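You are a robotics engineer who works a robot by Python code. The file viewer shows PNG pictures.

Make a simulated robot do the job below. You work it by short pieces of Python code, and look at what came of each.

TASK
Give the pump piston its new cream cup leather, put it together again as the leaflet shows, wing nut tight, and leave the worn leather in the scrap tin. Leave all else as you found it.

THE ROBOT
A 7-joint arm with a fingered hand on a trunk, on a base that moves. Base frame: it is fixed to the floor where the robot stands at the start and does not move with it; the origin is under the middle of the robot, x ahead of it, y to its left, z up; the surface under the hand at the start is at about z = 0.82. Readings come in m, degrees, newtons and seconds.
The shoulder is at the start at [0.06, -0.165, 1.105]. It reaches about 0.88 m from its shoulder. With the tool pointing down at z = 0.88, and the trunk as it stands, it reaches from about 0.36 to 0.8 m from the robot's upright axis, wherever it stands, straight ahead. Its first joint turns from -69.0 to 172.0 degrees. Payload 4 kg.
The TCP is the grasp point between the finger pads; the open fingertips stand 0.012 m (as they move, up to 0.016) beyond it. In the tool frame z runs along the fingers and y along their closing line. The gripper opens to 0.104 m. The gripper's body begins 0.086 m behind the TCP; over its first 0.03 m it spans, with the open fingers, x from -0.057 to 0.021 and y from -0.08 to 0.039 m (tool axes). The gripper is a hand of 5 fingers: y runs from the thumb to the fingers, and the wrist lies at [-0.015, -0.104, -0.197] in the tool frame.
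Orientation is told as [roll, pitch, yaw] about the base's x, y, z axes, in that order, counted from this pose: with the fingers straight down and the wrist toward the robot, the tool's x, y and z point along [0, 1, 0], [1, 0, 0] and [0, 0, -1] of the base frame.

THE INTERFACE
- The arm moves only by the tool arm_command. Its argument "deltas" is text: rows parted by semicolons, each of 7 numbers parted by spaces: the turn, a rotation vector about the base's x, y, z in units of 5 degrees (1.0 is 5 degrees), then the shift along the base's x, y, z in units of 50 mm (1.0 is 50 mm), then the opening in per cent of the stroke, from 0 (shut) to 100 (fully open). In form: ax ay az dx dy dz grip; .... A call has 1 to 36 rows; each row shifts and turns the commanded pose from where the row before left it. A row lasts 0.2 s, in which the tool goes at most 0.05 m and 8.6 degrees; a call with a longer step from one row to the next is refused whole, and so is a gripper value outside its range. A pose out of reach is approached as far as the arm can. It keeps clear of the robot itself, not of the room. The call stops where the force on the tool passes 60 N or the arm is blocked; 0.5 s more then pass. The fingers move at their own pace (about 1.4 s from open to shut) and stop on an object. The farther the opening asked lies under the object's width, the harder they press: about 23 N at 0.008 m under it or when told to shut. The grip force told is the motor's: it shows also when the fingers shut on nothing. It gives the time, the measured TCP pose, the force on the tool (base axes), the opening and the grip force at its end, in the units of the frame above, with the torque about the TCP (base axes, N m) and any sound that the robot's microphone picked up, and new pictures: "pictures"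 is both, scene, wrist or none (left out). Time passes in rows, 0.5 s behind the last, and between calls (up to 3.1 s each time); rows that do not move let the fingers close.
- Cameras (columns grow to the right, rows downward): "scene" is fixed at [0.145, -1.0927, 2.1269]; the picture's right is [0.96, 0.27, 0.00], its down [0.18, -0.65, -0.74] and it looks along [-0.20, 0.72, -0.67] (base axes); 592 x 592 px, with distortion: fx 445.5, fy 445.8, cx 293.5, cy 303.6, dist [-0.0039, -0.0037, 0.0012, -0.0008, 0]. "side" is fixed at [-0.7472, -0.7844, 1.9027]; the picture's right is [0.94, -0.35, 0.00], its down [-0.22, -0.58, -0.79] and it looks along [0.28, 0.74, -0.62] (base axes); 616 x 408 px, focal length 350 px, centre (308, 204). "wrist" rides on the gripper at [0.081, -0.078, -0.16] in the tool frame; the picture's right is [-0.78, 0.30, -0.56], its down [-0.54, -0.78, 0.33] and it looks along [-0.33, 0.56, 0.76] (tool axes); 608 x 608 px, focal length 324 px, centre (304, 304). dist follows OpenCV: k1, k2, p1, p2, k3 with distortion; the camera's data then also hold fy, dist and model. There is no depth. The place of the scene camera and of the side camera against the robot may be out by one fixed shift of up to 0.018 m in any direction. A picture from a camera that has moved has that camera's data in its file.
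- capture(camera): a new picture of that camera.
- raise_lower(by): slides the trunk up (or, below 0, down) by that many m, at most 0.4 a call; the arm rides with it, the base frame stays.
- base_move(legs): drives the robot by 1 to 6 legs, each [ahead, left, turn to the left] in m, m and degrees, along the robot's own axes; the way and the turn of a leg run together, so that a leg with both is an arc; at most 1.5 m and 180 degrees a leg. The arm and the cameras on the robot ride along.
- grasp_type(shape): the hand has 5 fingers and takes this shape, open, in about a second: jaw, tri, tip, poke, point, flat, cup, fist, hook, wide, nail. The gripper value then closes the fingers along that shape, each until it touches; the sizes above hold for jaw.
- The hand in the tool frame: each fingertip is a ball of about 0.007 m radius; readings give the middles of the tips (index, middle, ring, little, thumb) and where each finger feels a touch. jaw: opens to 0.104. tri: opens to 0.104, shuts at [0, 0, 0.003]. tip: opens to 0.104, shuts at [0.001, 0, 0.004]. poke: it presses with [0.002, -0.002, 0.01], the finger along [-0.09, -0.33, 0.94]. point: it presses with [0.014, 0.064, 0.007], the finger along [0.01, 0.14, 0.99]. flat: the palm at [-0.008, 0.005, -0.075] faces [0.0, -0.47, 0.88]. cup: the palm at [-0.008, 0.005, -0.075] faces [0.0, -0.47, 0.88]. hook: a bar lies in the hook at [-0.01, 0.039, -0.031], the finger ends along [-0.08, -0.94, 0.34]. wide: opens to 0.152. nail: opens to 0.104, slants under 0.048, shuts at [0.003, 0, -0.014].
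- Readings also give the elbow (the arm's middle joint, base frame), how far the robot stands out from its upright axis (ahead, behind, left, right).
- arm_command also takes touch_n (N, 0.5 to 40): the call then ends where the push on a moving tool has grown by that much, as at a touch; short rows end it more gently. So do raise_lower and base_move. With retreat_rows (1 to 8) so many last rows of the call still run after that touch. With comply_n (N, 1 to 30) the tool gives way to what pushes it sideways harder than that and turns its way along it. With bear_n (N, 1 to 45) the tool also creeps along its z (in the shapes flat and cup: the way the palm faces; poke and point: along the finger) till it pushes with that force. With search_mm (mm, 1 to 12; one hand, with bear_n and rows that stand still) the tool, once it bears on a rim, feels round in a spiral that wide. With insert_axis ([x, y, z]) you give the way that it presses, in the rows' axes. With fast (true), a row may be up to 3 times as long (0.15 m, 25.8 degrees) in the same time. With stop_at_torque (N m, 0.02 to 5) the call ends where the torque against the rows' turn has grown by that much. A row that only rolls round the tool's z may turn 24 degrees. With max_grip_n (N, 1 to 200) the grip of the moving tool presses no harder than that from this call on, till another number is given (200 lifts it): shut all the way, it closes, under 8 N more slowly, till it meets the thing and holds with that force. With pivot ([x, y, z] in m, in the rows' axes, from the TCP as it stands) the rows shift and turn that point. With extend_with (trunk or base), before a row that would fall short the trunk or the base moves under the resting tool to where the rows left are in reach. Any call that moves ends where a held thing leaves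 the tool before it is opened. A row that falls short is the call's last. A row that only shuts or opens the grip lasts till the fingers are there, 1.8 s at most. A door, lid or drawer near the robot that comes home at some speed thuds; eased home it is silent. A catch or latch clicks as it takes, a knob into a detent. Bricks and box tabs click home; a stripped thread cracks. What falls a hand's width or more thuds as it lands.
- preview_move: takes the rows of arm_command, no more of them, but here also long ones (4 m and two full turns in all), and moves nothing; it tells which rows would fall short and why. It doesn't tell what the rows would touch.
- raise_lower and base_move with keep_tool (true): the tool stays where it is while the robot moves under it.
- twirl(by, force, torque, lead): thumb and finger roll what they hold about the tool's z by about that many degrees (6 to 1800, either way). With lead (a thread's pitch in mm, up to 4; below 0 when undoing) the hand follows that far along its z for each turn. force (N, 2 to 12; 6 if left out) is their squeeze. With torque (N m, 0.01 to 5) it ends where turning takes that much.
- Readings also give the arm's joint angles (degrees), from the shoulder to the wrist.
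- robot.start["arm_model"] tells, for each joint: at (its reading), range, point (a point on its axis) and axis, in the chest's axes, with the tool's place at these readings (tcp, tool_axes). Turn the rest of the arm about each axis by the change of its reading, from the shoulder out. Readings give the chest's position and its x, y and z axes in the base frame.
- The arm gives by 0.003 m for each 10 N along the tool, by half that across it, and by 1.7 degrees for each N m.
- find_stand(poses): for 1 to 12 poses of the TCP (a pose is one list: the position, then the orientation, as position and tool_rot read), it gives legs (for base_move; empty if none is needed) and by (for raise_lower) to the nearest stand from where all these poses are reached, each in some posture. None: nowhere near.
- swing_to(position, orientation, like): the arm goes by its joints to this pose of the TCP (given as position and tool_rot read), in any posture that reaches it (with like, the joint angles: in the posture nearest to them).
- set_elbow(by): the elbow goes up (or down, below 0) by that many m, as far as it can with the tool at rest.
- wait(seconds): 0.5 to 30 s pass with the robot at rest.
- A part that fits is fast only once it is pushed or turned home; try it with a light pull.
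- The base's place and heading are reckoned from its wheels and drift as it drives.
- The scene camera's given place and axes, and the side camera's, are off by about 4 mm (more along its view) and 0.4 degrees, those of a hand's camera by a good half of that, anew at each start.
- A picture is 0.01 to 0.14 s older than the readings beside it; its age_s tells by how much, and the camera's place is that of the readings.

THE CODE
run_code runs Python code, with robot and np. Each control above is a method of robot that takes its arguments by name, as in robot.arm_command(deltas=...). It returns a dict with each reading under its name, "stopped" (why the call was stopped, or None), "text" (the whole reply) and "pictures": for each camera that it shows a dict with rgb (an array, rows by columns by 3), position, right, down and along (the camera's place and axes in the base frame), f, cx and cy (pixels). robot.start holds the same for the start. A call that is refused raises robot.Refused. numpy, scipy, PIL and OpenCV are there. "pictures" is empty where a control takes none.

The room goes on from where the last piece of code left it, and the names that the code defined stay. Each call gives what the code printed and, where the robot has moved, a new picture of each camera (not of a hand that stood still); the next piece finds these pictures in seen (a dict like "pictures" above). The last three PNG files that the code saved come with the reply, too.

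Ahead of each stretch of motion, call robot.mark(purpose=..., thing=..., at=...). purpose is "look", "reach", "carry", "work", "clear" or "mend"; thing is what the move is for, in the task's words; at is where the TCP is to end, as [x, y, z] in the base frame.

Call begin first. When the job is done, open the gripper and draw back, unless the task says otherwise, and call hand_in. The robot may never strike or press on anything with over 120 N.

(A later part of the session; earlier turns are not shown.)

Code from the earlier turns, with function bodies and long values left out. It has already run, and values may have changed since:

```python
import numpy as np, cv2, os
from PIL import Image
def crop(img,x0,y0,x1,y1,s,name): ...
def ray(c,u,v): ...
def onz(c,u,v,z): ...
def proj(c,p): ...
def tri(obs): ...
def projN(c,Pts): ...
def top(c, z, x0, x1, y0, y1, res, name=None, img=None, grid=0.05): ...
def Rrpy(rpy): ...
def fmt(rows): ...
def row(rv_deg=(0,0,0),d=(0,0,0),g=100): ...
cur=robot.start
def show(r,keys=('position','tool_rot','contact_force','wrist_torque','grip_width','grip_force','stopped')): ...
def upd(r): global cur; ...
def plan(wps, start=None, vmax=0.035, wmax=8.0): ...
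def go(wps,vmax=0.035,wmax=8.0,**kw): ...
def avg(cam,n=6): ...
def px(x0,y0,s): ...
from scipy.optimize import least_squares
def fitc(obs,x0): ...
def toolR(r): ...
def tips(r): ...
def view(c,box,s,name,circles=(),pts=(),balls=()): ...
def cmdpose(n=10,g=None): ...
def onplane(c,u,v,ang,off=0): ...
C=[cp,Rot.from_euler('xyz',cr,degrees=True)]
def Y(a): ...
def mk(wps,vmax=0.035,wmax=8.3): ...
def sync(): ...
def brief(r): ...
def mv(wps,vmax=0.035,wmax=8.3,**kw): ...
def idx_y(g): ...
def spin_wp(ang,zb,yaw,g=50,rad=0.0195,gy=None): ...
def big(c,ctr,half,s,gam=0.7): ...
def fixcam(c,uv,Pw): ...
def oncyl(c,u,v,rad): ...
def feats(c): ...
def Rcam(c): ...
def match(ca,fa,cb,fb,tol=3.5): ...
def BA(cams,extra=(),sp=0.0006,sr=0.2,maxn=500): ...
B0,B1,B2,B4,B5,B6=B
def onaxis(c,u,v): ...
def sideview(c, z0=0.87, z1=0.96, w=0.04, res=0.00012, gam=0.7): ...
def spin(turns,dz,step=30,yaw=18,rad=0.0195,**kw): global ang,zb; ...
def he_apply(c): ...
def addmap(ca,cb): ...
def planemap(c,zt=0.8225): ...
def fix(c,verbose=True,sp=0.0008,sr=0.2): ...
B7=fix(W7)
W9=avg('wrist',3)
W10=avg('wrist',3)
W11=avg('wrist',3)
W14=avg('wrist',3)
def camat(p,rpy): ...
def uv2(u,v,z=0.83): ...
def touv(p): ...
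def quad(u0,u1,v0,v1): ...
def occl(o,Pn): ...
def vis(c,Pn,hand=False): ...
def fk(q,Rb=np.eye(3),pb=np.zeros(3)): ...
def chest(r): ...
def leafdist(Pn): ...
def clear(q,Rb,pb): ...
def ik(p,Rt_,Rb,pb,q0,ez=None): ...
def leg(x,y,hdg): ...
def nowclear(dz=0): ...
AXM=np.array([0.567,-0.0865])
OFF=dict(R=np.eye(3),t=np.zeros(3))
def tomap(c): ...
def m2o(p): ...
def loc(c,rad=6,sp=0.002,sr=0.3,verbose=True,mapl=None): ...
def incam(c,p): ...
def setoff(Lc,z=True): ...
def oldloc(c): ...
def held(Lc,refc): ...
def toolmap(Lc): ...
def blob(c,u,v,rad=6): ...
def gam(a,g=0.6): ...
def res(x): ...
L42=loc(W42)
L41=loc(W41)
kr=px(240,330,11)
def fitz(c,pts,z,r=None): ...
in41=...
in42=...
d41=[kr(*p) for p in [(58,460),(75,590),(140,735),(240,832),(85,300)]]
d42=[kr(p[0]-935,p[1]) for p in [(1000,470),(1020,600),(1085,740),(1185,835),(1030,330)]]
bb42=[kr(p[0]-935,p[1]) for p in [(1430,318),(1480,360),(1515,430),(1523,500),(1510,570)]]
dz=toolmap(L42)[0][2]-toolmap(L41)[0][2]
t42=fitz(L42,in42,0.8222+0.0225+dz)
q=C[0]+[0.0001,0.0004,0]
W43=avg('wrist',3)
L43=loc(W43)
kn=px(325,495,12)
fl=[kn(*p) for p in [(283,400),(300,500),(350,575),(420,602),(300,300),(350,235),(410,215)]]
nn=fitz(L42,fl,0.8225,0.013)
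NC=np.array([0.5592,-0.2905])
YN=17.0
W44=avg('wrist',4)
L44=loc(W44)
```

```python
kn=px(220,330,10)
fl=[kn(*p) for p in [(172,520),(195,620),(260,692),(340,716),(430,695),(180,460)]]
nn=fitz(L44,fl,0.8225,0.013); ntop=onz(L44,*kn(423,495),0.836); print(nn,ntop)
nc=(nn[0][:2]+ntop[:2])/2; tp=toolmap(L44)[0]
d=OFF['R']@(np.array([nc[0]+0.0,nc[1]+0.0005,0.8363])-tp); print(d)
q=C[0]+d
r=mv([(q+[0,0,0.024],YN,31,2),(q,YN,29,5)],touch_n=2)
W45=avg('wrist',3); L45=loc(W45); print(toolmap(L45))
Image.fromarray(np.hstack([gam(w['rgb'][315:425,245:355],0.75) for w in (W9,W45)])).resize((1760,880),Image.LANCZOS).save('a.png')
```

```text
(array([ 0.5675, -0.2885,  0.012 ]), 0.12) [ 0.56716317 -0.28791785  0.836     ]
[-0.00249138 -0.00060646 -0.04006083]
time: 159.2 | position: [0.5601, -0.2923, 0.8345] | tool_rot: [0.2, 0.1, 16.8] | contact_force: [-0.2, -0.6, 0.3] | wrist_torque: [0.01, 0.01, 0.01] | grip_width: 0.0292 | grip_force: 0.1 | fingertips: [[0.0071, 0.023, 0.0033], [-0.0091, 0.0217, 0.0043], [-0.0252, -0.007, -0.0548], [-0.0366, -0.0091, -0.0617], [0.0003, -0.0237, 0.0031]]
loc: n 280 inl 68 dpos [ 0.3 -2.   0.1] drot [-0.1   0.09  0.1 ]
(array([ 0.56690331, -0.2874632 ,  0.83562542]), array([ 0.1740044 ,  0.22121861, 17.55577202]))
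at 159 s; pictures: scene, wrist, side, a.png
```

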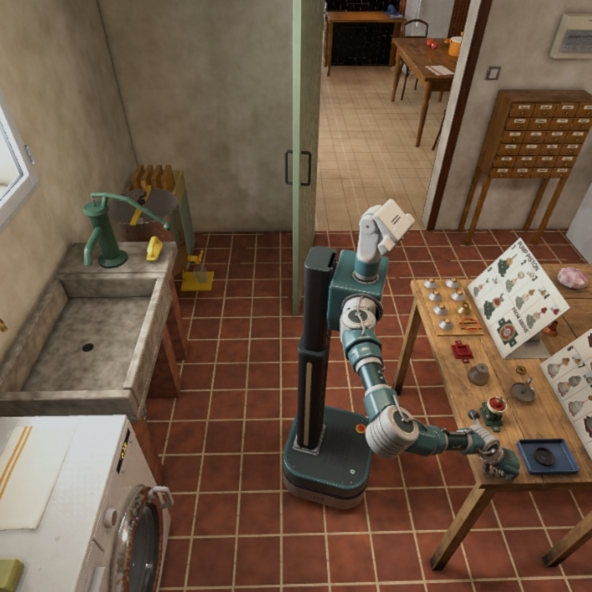

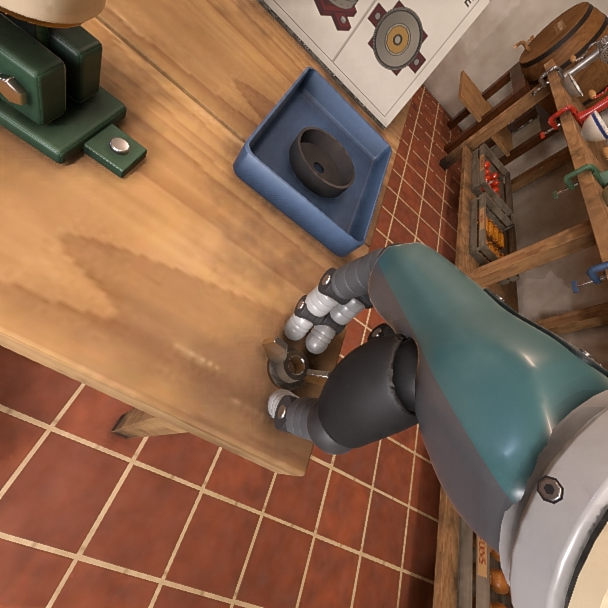

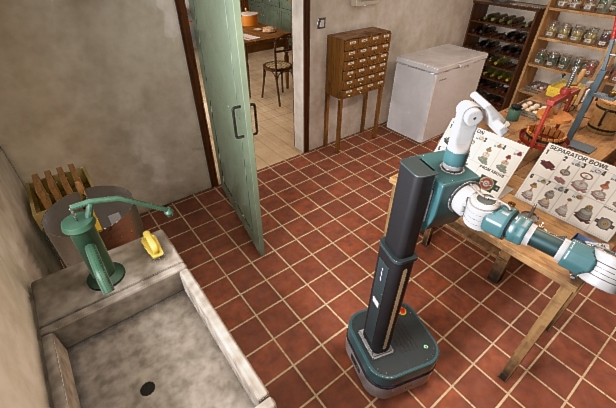

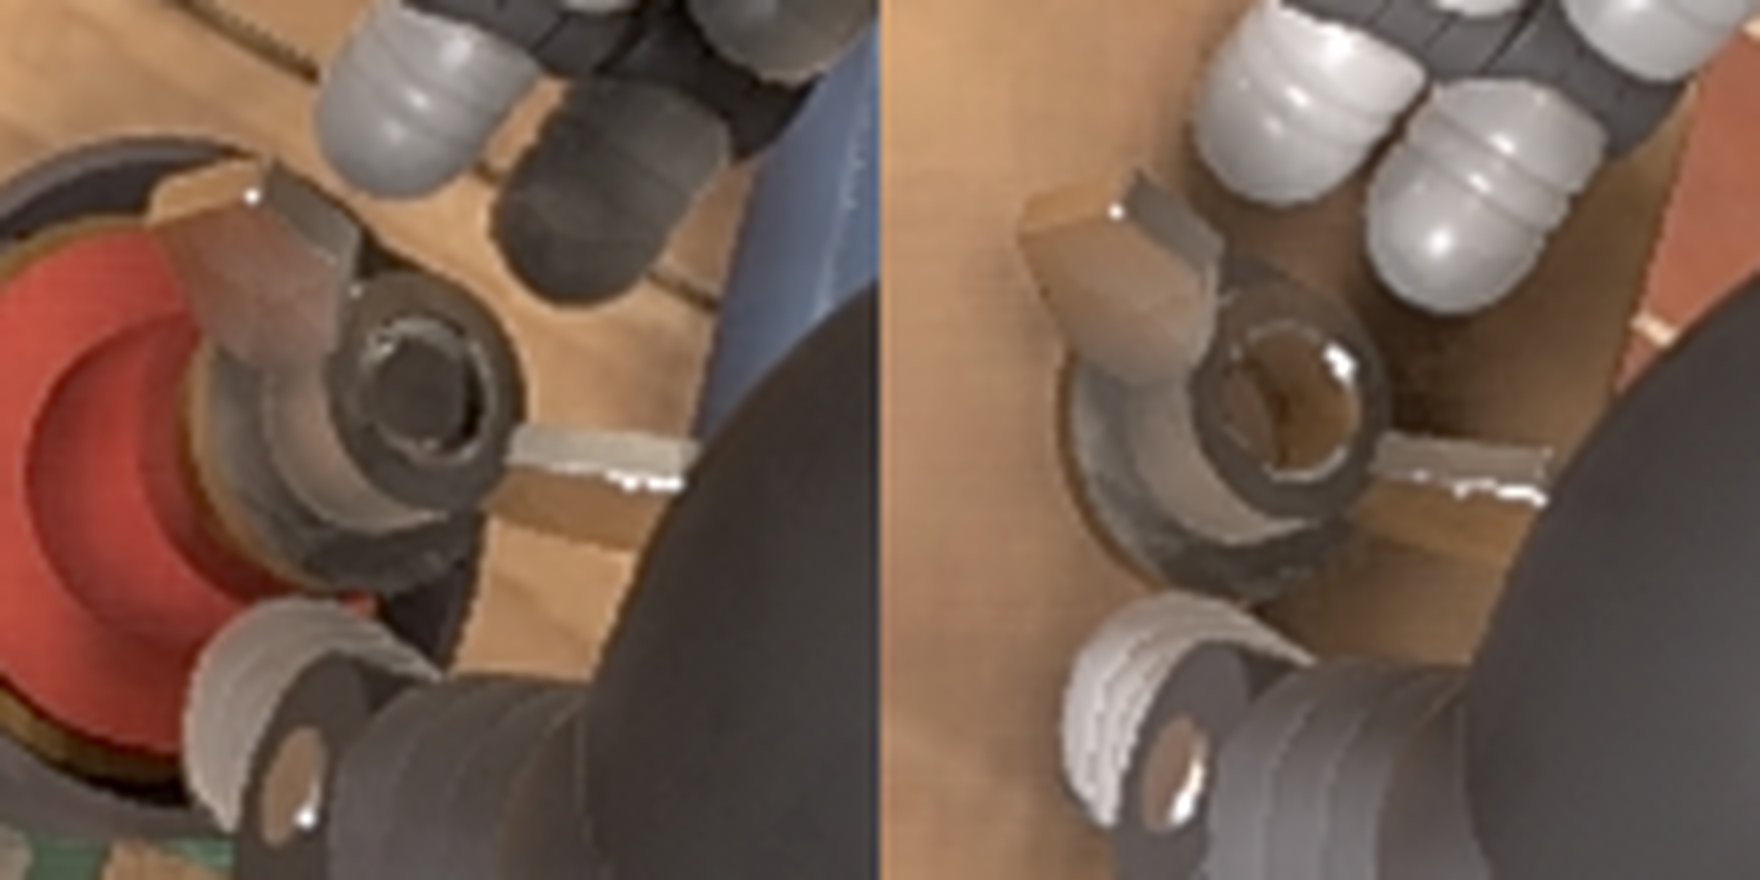

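```python
q=C[0]+[-0.0003,-0.0003,0]
r=mv([(q,YN,20),(q,YN,0)],max_grip_n=8)
W46=avg('wrist',3)
ao=np.array([0.5608,-0.0897])
robot.mark(purpose='carry',thing='wing nut',at=[float(ao[0]),float(ao[1]),0.936])
r=mv([(q+[0,0,0.008],YN,0),(q+[0,0,0.022],YN,0)])
W47=avg('wrist',3)
Image.fromarray(np.hstack([gam(w['rgb'][325:405,255:335],0.7) for w in (W11,W46,W47)])).resize((1920,640),Image.LANCZOS).save('a.png')
```

```text
time: 160.9 | position: [0.5603, -0.2923, 0.835] | tool_rot: [0.2, 0.0, 16.8] | contact_force: [0.8, 0.0, 0.8] | wrist_torque: [0.02, -0.02, 0.01] | grip_width: 0.0129 | grip_force: 6.3 | fingertips: [[0.0086, 0.012, 0.004], [-0.009, 0.0106, 0.0039], [-0.0252, -0.007, -0.0548], [-0.0366, -0.0091, -0.0617], [0.0003, -0.0163, 0.0032]] | touch: [[0.0058, 0.0058, 0.0032], [-0.0058, 0.0068, 0.0037], -, -, [0.0014, -0.0083, 0.0031]]
time: 161.8 | position: [0.5575, -0.2888, 0.8577] | tool_rot: [0.1, 0.0, 16.8] | contact_force: [-0.1, 0.0, -0.8] | wrist_torque: [0.0, 0.0, 0.01] | grip_width: 0.0089 | grip_force: 6.0 | fingertips: [[0.0086, 0.012, 0.004], [-0.008, 0.0128, 0.0045], [-0.0237, -0.0073, -0.0625], [-0.0363, -0.0068, -0.0682], [0.0005, -0.0132, 0.0031]] | touch: [[0.0055, 0.0083, 0.0043], [-0.0055, 0.0083, 0.0043], -, -, [-0.0012, -0.0067, 0.0031]]
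at 162 s; pictures: scene, wrist, side, a.png
```

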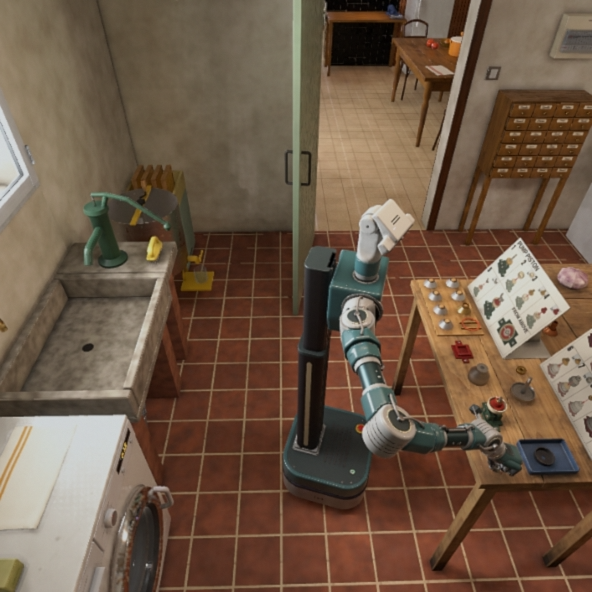

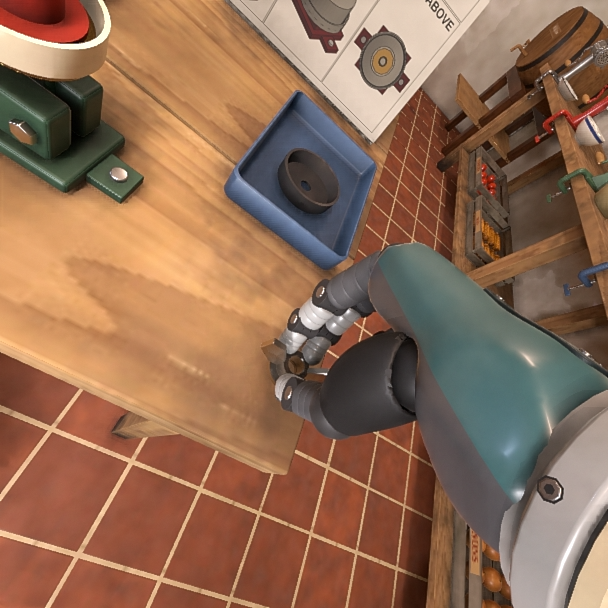

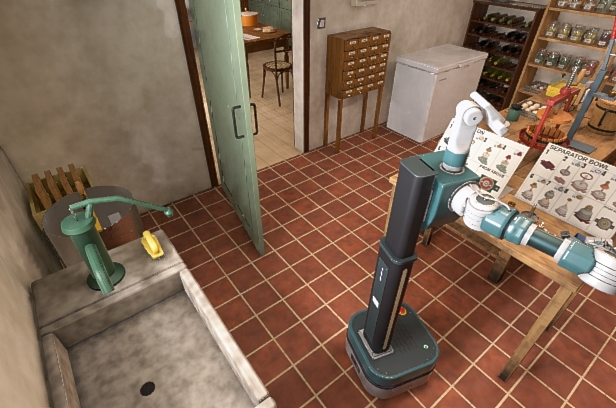

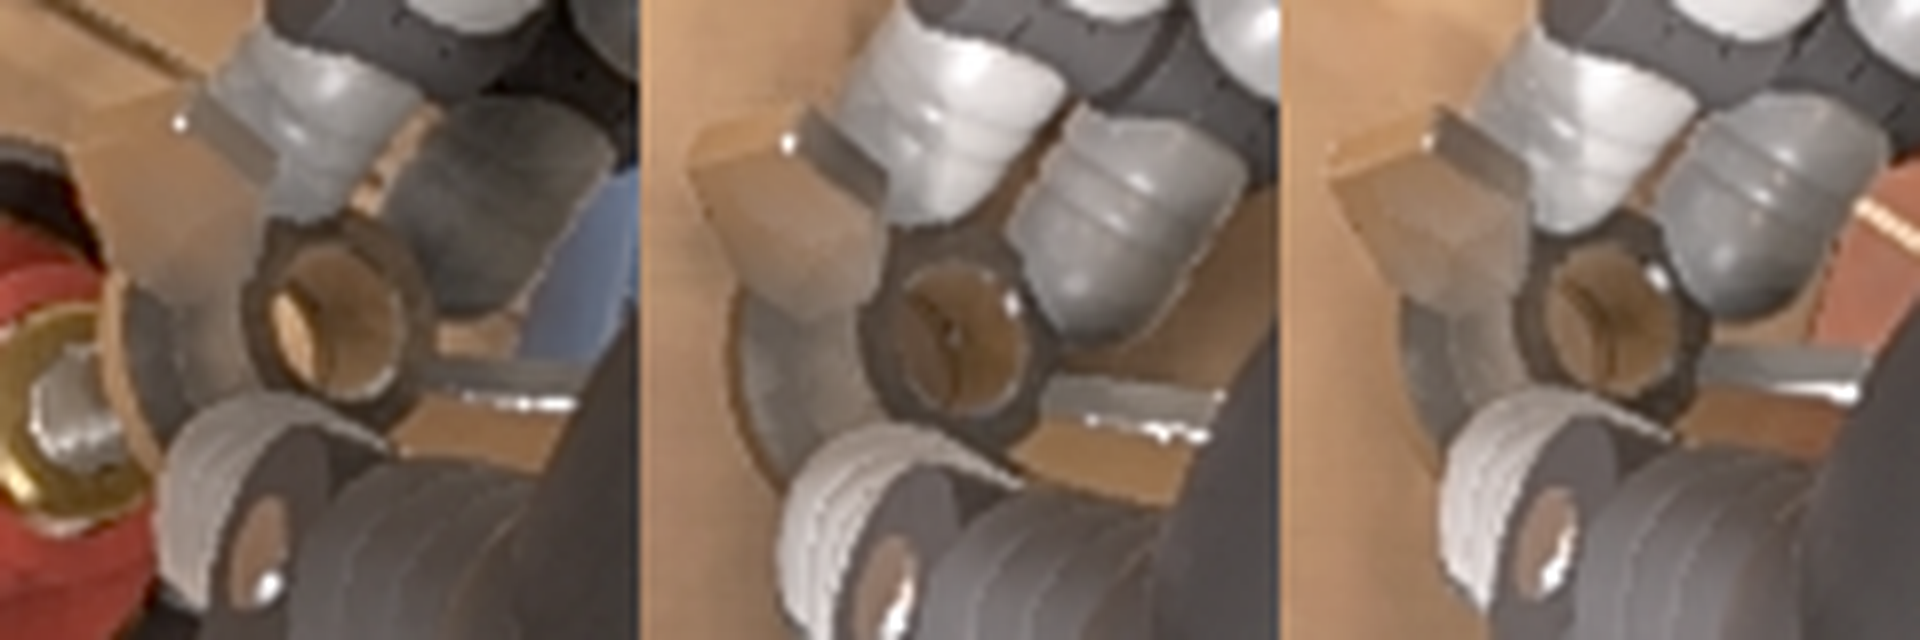

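```python
r=mv([([0.558,-0.275,0.895],YN,0,2),([0.559,-0.20,0.95],16,0,3),([0.560,-0.125,0.965],15,0,3),([*ao,0.962],14.6,0,2),([*ao,0.9535],14.6,0,2)])
W48=avg('wrist',5); L48=loc(W48); print(toolmap(L48),C[0])
L10=oldloc(W10); print('ref',toolmap(L10)); L46=loc(W46); print(toolmap(L46))
Image.fromarray(np.hstack([gam(w['rgb'][325:405,255:335],0.6) for w in (W46,W48)])).resize((1920,960),Image.BICUBIC).save('a.png')
view(L48,(240,320,340,420),10,'b.png',circles=[(*AXM,0.9347,0.004),(*AXM,0.918,0.0095)])
```

```text
time: 164.5 | position: [0.5625, -0.0896, 0.9515] | tool_rot: [0.2, 0.1, 14.3] | contact_force: [-0.6, -0.7, -0.6] | wrist_torque: [-0.01, 0.04, 0.01] | grip_width: 0.009 | grip_force: 5.5 | fingertips: [[0.0079, 0.0112, 0.0041], [-0.009, 0.0132, 0.0039], [-0.0253, -0.0046, -0.0644], [-0.0365, -0.0061, -0.0697], [0.0, -0.0138, 0.0032]] | touch: [[0.006, 0.0067, 0.0033], [-0.0067, 0.0077, 0.0043], -, -, [-0.0017, -0.0083, 0.0027]]
loc: n 3438 inl 941 dpos [-0.6 -3.  -0.3] drot [0.05 0.1  0.06]
(array([ 0.56743056, -0.08685655,  0.95354818]), array([ 0.31420366,  0.14156983, 14.98779145])) [ 0.5608 -0.0897  0.9535]
loc: n 3988 inl 1047 dpos [0.7 0.9 0.5] drot [ 0.18 -0.09  0.07]
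ref (array([ 0.56530208, -0.08559689,  0.93677566]), array([ 0.35105122,  0.04660913, 14.10321846]))
loc: n 294 inl 58 dpos [ 0.2 -2.   0.1] drot [-0.09  0.09  0.07]
(array([ 0.5670792 , -0.28730347,  0.8360458 ]), array([ 0.17774188,  0.16941043, 17.53713918]))
at 164 s; pictures: scene, wrist, side, a.png, b.png
```

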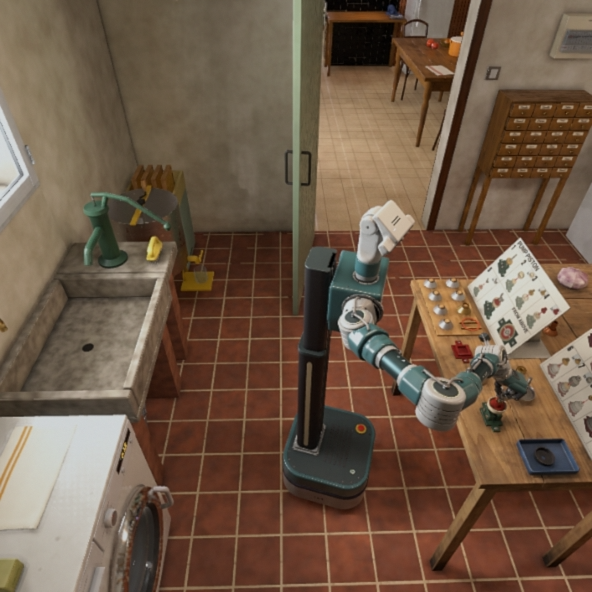

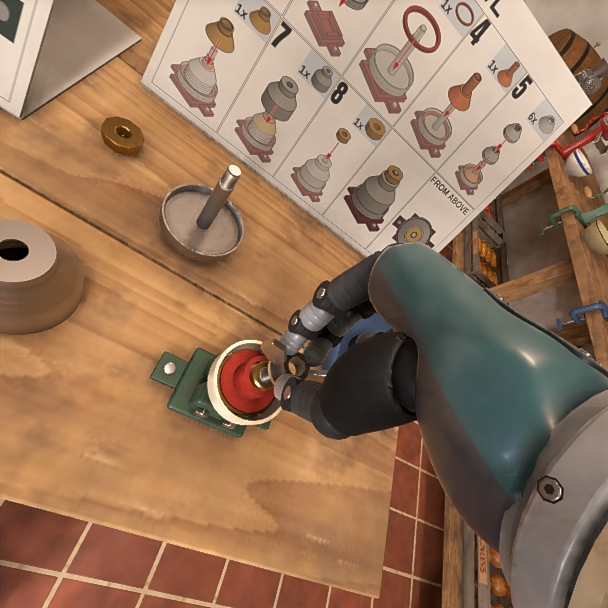

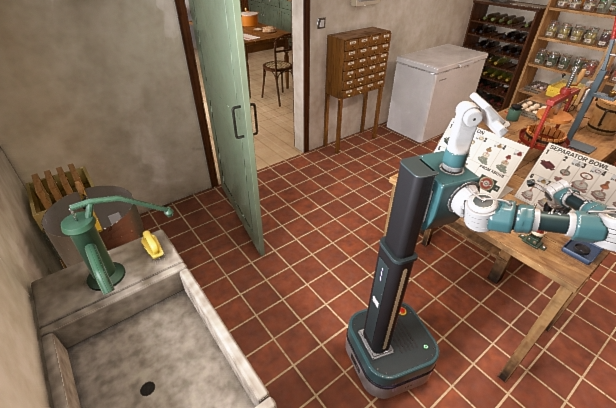

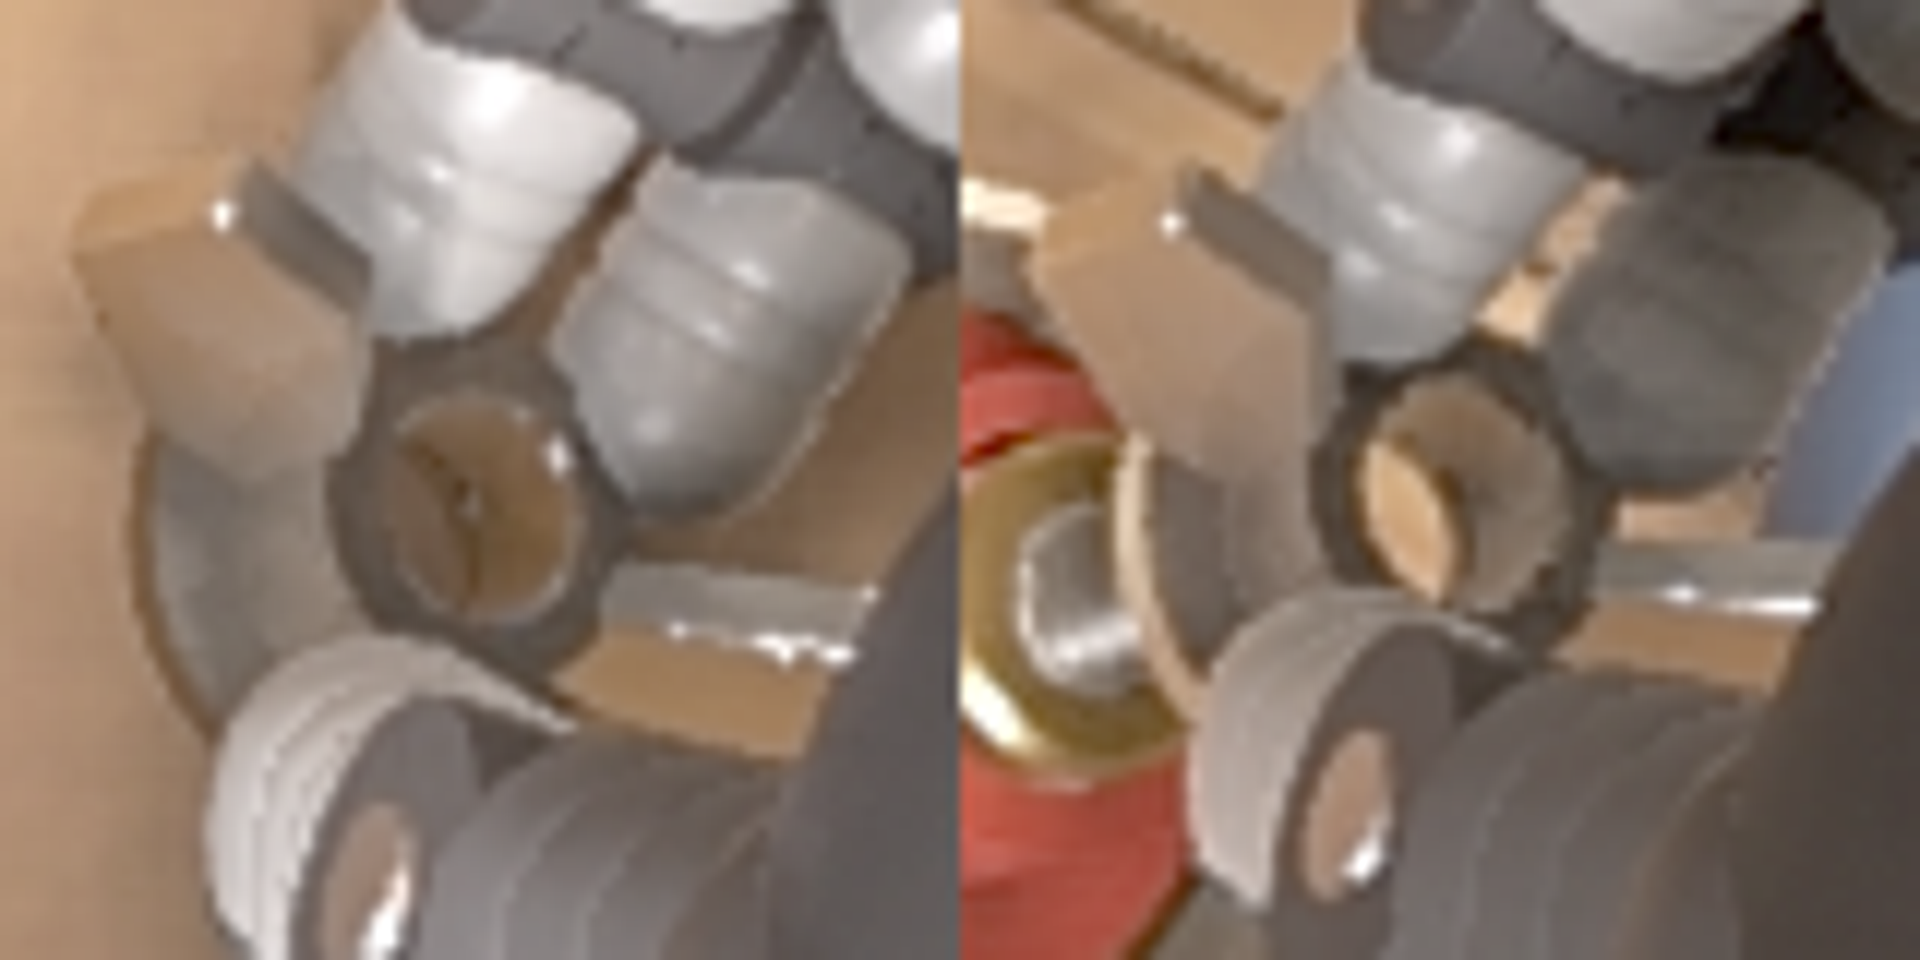

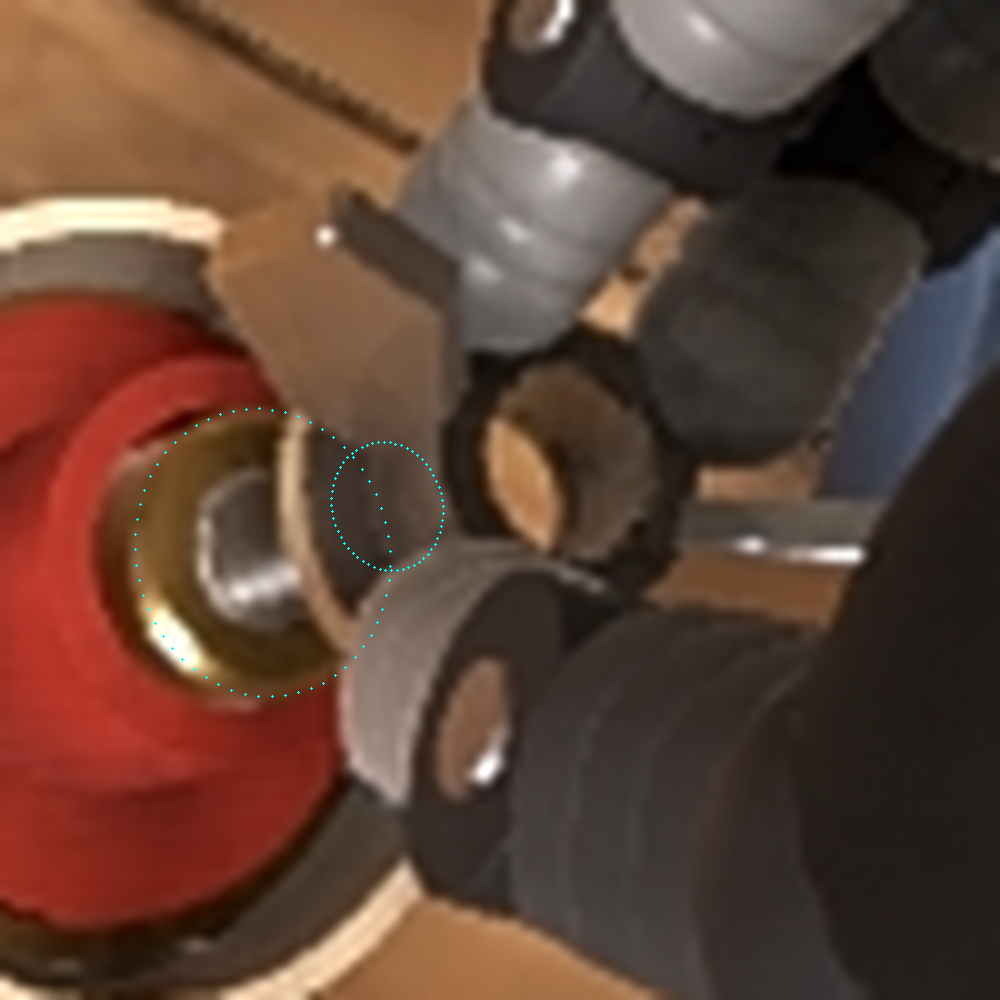

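```python
kq=px(255,325,12)
f46=[kq(*p) for p in [(128,540),(140,620),(170,690),(205,738),(145,445)]]
f48=[kq(p[0]-960,p[1]) for p in [(1113,510),(1122,590),(1150,670),(1185,720),(1128,435)]]
def fitr(c,pts,z,r,x0):
    Pn=np.array([onz(c,u,v,z)[:2] for u,v in pts]); return least_squares(lambda x:np.linalg.norm(Pn-x,axis=1)-r,x0).x
c46=fitr(L46,f46,0.8222,0.013,[0.567,-0.288]); print(c46,[onz(L46,*kq(485,510),z).round(4) for z in (0.833,0.8345,0.836)])
dz=toolmap(L48)[0][2]-toolmap(L46)[0][2]
c48=fitr(L48,f48,0.8222+dz,0.013,AXM); t48=onz(L48,*kq(1465-960,492),0.8345+dz); print(c48,t48,0.8222+dz)
```

```text
[ 0.56662496 -0.28877375] [array([ 0.5676, -0.2894,  0.833 ]), array([ 0.5668, -0.2889,  0.8345]), array([ 0.5659, -0.2884,  0.836 ])]
[ 0.56832312 -0.0889021 ] [ 0.56853983 -0.08872562  0.95200238] 0.9397023830791261
at 164 s; pictures: none, as the robot has not moved
```

```python
d=OFF['R']@np.array([*(AXM-(c48+t48[:2])/2),0]); q=C[0]+d; print(q)
r=mv([(q+[0,0,-0.001],14.6,0,2),(q+[0,0,-0.021],14.6,0,8)],touch_n=2.5)
W49=avg('wrist',4); L49=loc(W49); print(toolmap(L49))
Image.fromarray(np.hstack([gam(w['rgb'][315:425,240:350],0.7) for w in (W10,W49)])).resize((1760,880),Image.LANCZOS).save('a.png')
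```

```text
[ 0.55939515 -0.08736988  0.9535    ]
time: 167.0 | position: [0.5603, -0.0873, 0.9376] | tool_rot: [0.2, 0.1, 14.3] | contact_force: [0.1, 0.7, 0.6] | wrist_torque: [0.01, 0.0, -0.02] | grip_width: 0.0091 | grip_force: 6.7 | fingertips: [[0.0082, 0.0098, 0.0042], [-0.009, 0.0132, 0.0031], [-0.0253, -0.0038, -0.0649], [-0.0365, -0.0061, -0.0697], [0.0009, -0.0131, 0.0029]] | touch: [[0.0055, 0.0061, 0.0033], [-0.0074, 0.0083, 0.0039], -, -, [-0.0019, -0.0076, 0.0035]] | stopped in row 10: the force on the tool changed by as much as was asked; the commanded pose now lies on the row's line, as far along as the tool got
sync (array([ 0.5607, -0.0869,  0.9378]), array([-0.4, -0.6, 15.6]))
loc: n 4232 inl 935 dpos [-0.1 -1.4 -0.5] drot [ 0.12 -0.01  0.17]
(array([ 0.56501599, -0.08345165,  0.93834978]), array([ 0.32627066,  0.06076712, 15.03733742]))
at 167 s; pictures: scene, wrist, side, a.png
```

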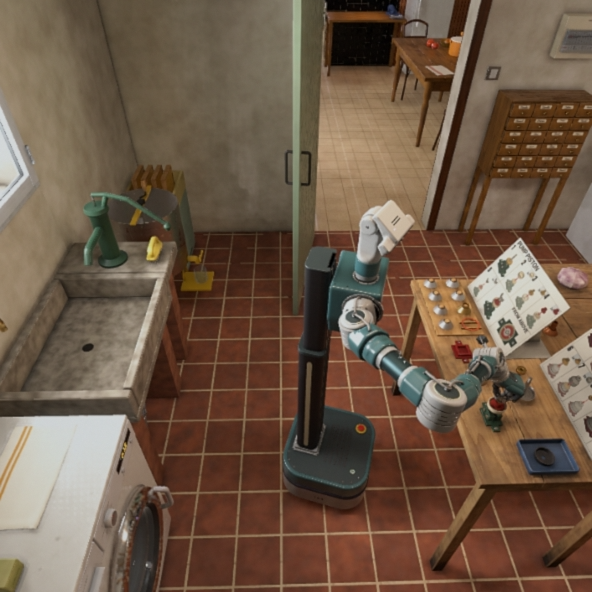

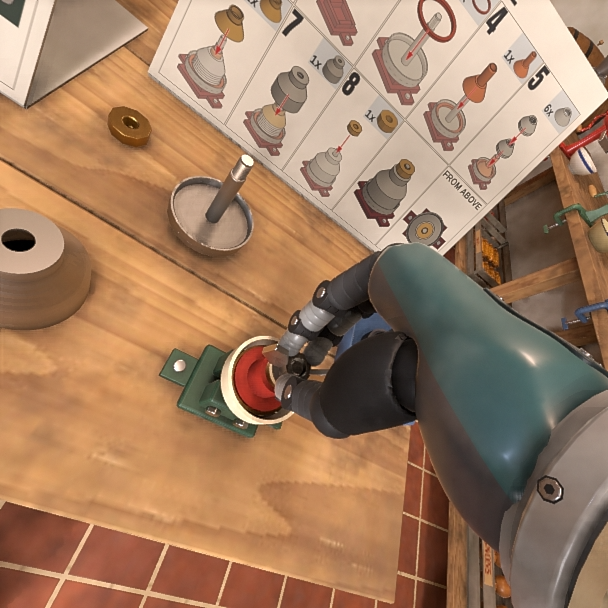

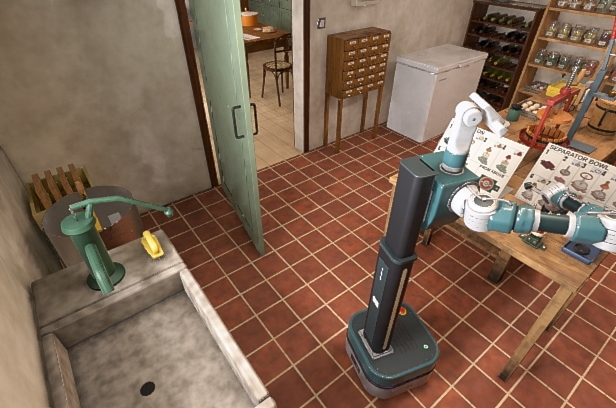

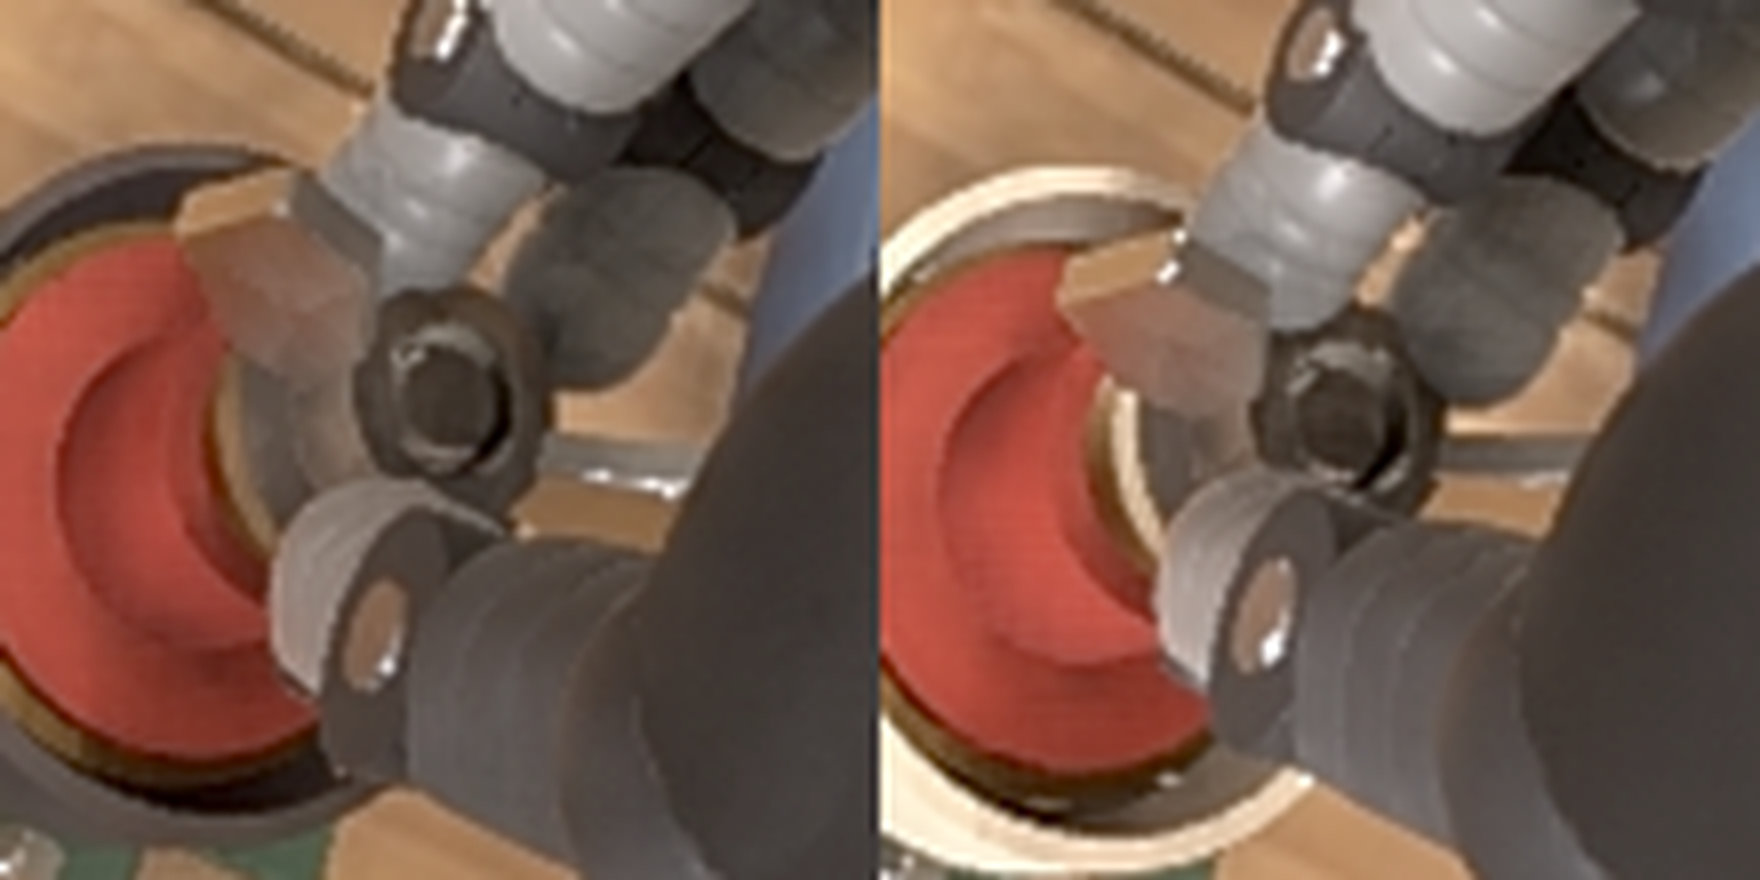

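```python
C[0]=np.array([q[0],q[1],0.9378]); C[1]=Y(14.6)
AXC=C[0][:2]+(OFF['R']@np.array([*(AXM-toolmap(L49)[0][:2]),0]))[:2]; print('axis in commanded frame',AXC)
AXC=np.array([0.5608,-0.0900])
offt=Y(-14.6).apply([-0.0008,0.0016,0])
def tw(yaw,z,g=0): return ([*(AXC+Y(yaw).apply(offt)[:2]),z],yaw,g)
robot.mark(purpose='work',thing='wing nut',at=[*AXC,0.935])
wps=[tw(10,0.9365)]+[tw(10-140*k/8,0.9365-0.0014*k/8) for k in range(1,9)]
try: r=mv(wps,wmax=18,stop_at_torque=0.25)
except robot.Refused as e:
    print('refused',e); r=mv(wps,wmax=8.5,stop_at_torque=0.25) if False else mv([tw(10,0.9365)]+[tw(10-140*k/17,0.9365-0.0014*k/17) for k in range(1,18)],wmax=8.5,stop_at_torque=0.25)
W50=avg('wrist',4); print(cur['joint angles'])
crop(gam(W50['rgb'],0.7),230,300,360,430,8,'a.png')
```

```text
axis in commanded frame [ 0.56134408 -0.09044078]
time: 169.5 | position: [0.5645, -0.0887, 0.9381] | tool_rot: [0.0, -0.2, -130.2] | contact_force: [-1.8, 3.1, 3.2] | wrist_torque: [-0.01, 0.02, 0.05] | grip_width: 0.0093 | grip_force: 8.4 | fingertips: [[0.0078, 0.0097, 0.0036], [-0.0093, 0.0129, 0.0044], [-0.0253, -0.0038, -0.0649], [-0.0365, -0.0061, -0.0697], [-0.0016, -0.0127, 0.0023]] | touch: [[0.0044, 0.0068, 0.007], [-0.0078, 0.0082, 0.0042], -, -, [-0.0005, -0.0078, 0.0032]]
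[112.2, 5.3, -140.2, 71.2, 128.0, -94.7, 173.2]
at 170 s; pictures: scene, wrist, side, a.png
```

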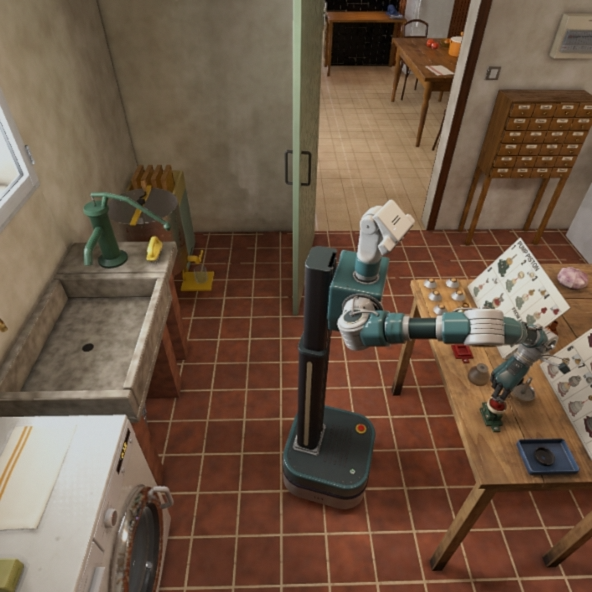

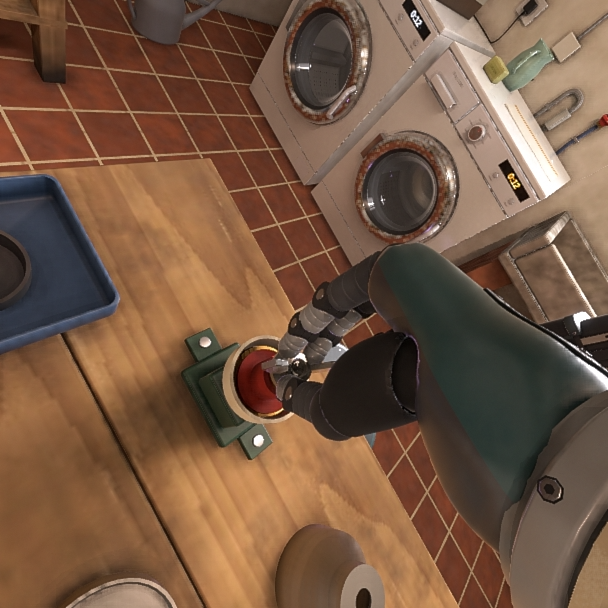

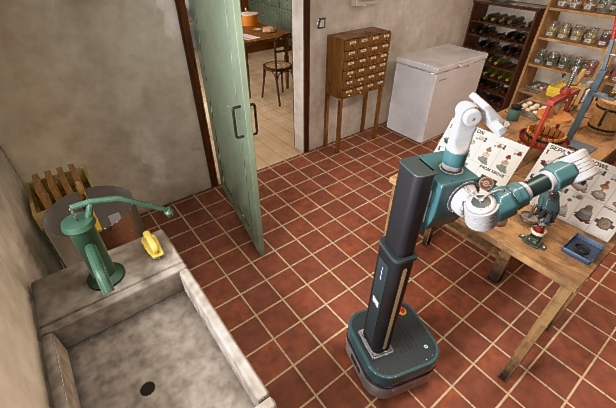

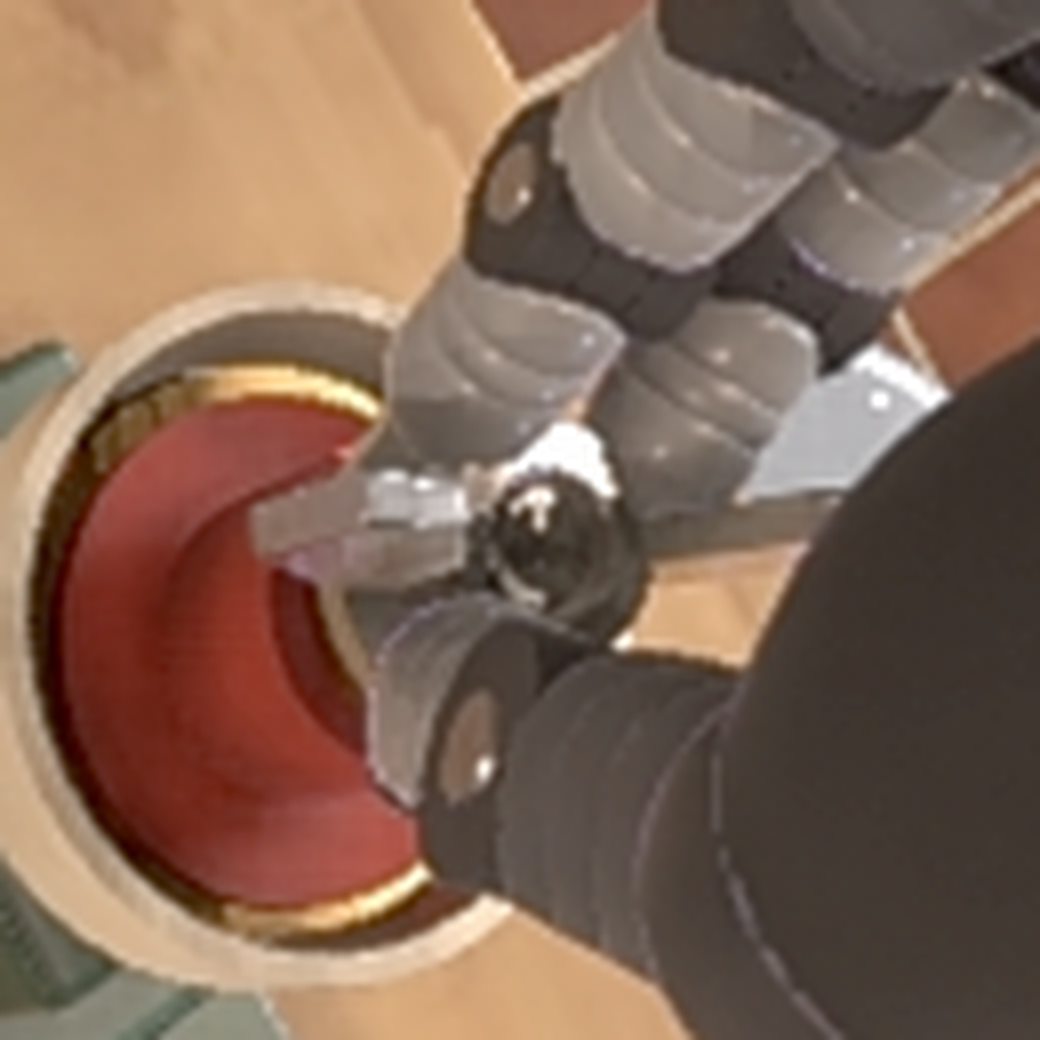

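```python
L50=loc(W50); print(toolmap(L50),C[0])
AX=AXM.copy()
k5=px(230,300,8)
print('wing',oncyl(L50,*k5(255,535),0.0255),oncyl(L50,*k5(368,497),0.0238))
AXC=np.array([0.5611,-0.0901])
def th_wp(a,zb,yaw,g=50,rad=0.020,ty=0.0342):
    f=AXC+rad*np.array([np.cos(np.radians(a)),np.sin(np.radians(a))])
    t=f+ty*np.array([np.cos(np.radians(yaw)),np.sin(np.radians(yaw))])
    return ([t[0],t[1],zb+0.003],yaw,g)
wps=[(C[0]+[0,0,0.001],-130,27),th_wp(48,0.937,-128,50,0.021,0.028),th_wp(35,0.9375,-124,50,0.0205)]
for k in range(1,25): wps.append(th_wp(35-(35+704)*k/24,0.9375-0.003*k/24,-124+(18+124)*k/24))
robot.mark(purpose='work',thing='wing nut',at=[float(x) for x in wps[-1][0]])
r=mv(wps,wmax=8.5)
```

```text
loc: n 429 inl 52 dpos [ 0.7 -3.  -0.1] drot [0.24 0.01 0.08]
(array([ 0.5695647 , -0.08891522,  0.93800787]), array([-5.63396518e-02, -7.23322585e-03, -1.29640546e+02])) [ 0.56237895 -0.09084078  0.9351    ]
wing [(-12.2, 0.9393), (-151.3, 0.8526)] [(-12.5, 0.9519), (-151.6, 0.8788)]
time: 175.5 | position: [0.6151, -0.0722, 0.9402] | tool_rot: [0.0, -0.2, 17.9] | contact_force: [-2.1, 1.7, 0.4] | wrist_torque: [-0.03, 0.0, -0.06] | grip_width: 0.0494 | grip_force: 0.1 | fingertips: [[0.0077, 0.0321, 0.0039], [-0.0088, 0.0334, 0.0037], [-0.0241, -0.0071, -0.0556], [-0.0365, -0.0081, -0.062], [0.0034, -0.0303, 0.0031]] | touch: [-, -, -, -, [-0.0035, -0.0362, -0.0045]]
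at 176 s; pictures: scene, wrist, side
```

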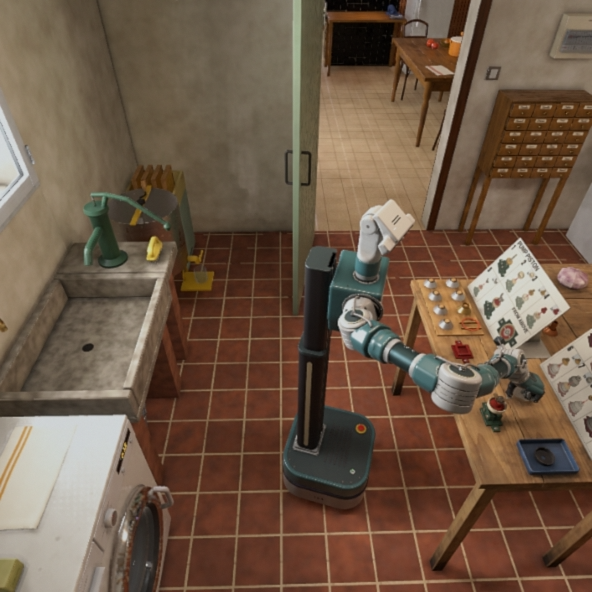

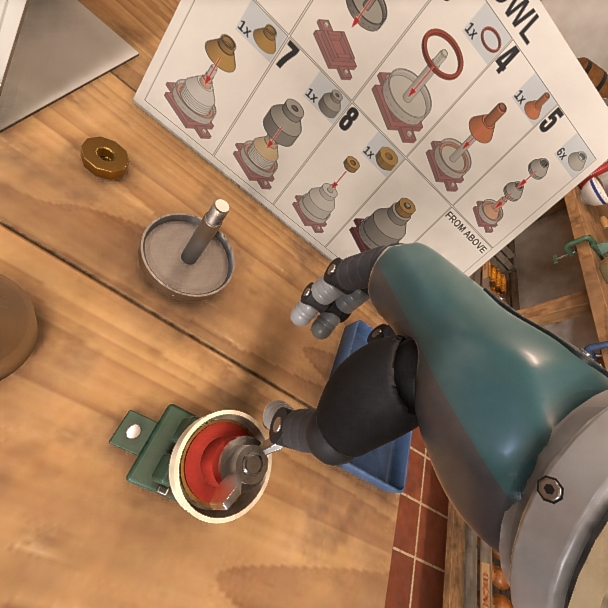

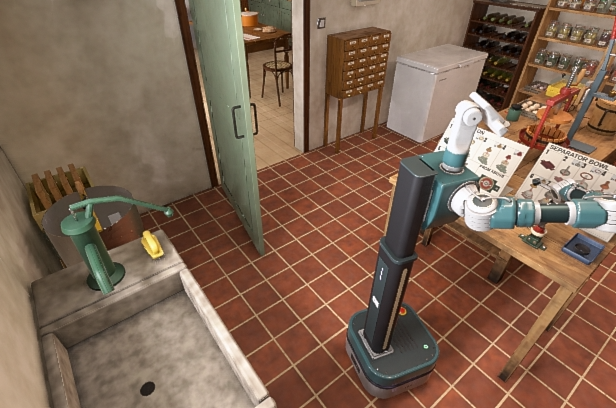

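```python
W51=avg('wrist',5); L51=loc(W51); print(toolmap(L51),C[0])
Image.fromarray(np.hstack([sideview(B2),sideview(L51),sideview(B7)])).save('a.png')
```

```text
loc: n 2231 inl 655 dpos [-0.2 -1.1 -0.1] drot [0.02 0.09 0.11]
(array([ 0.62016454, -0.06997114,  0.94026763]), array([ 0.07840281, -0.06522534, 18.45894285])) [ 0.61285137 -0.07401887  0.9375    ]
at 177 s; pictures: none, as the robot has not moved
```

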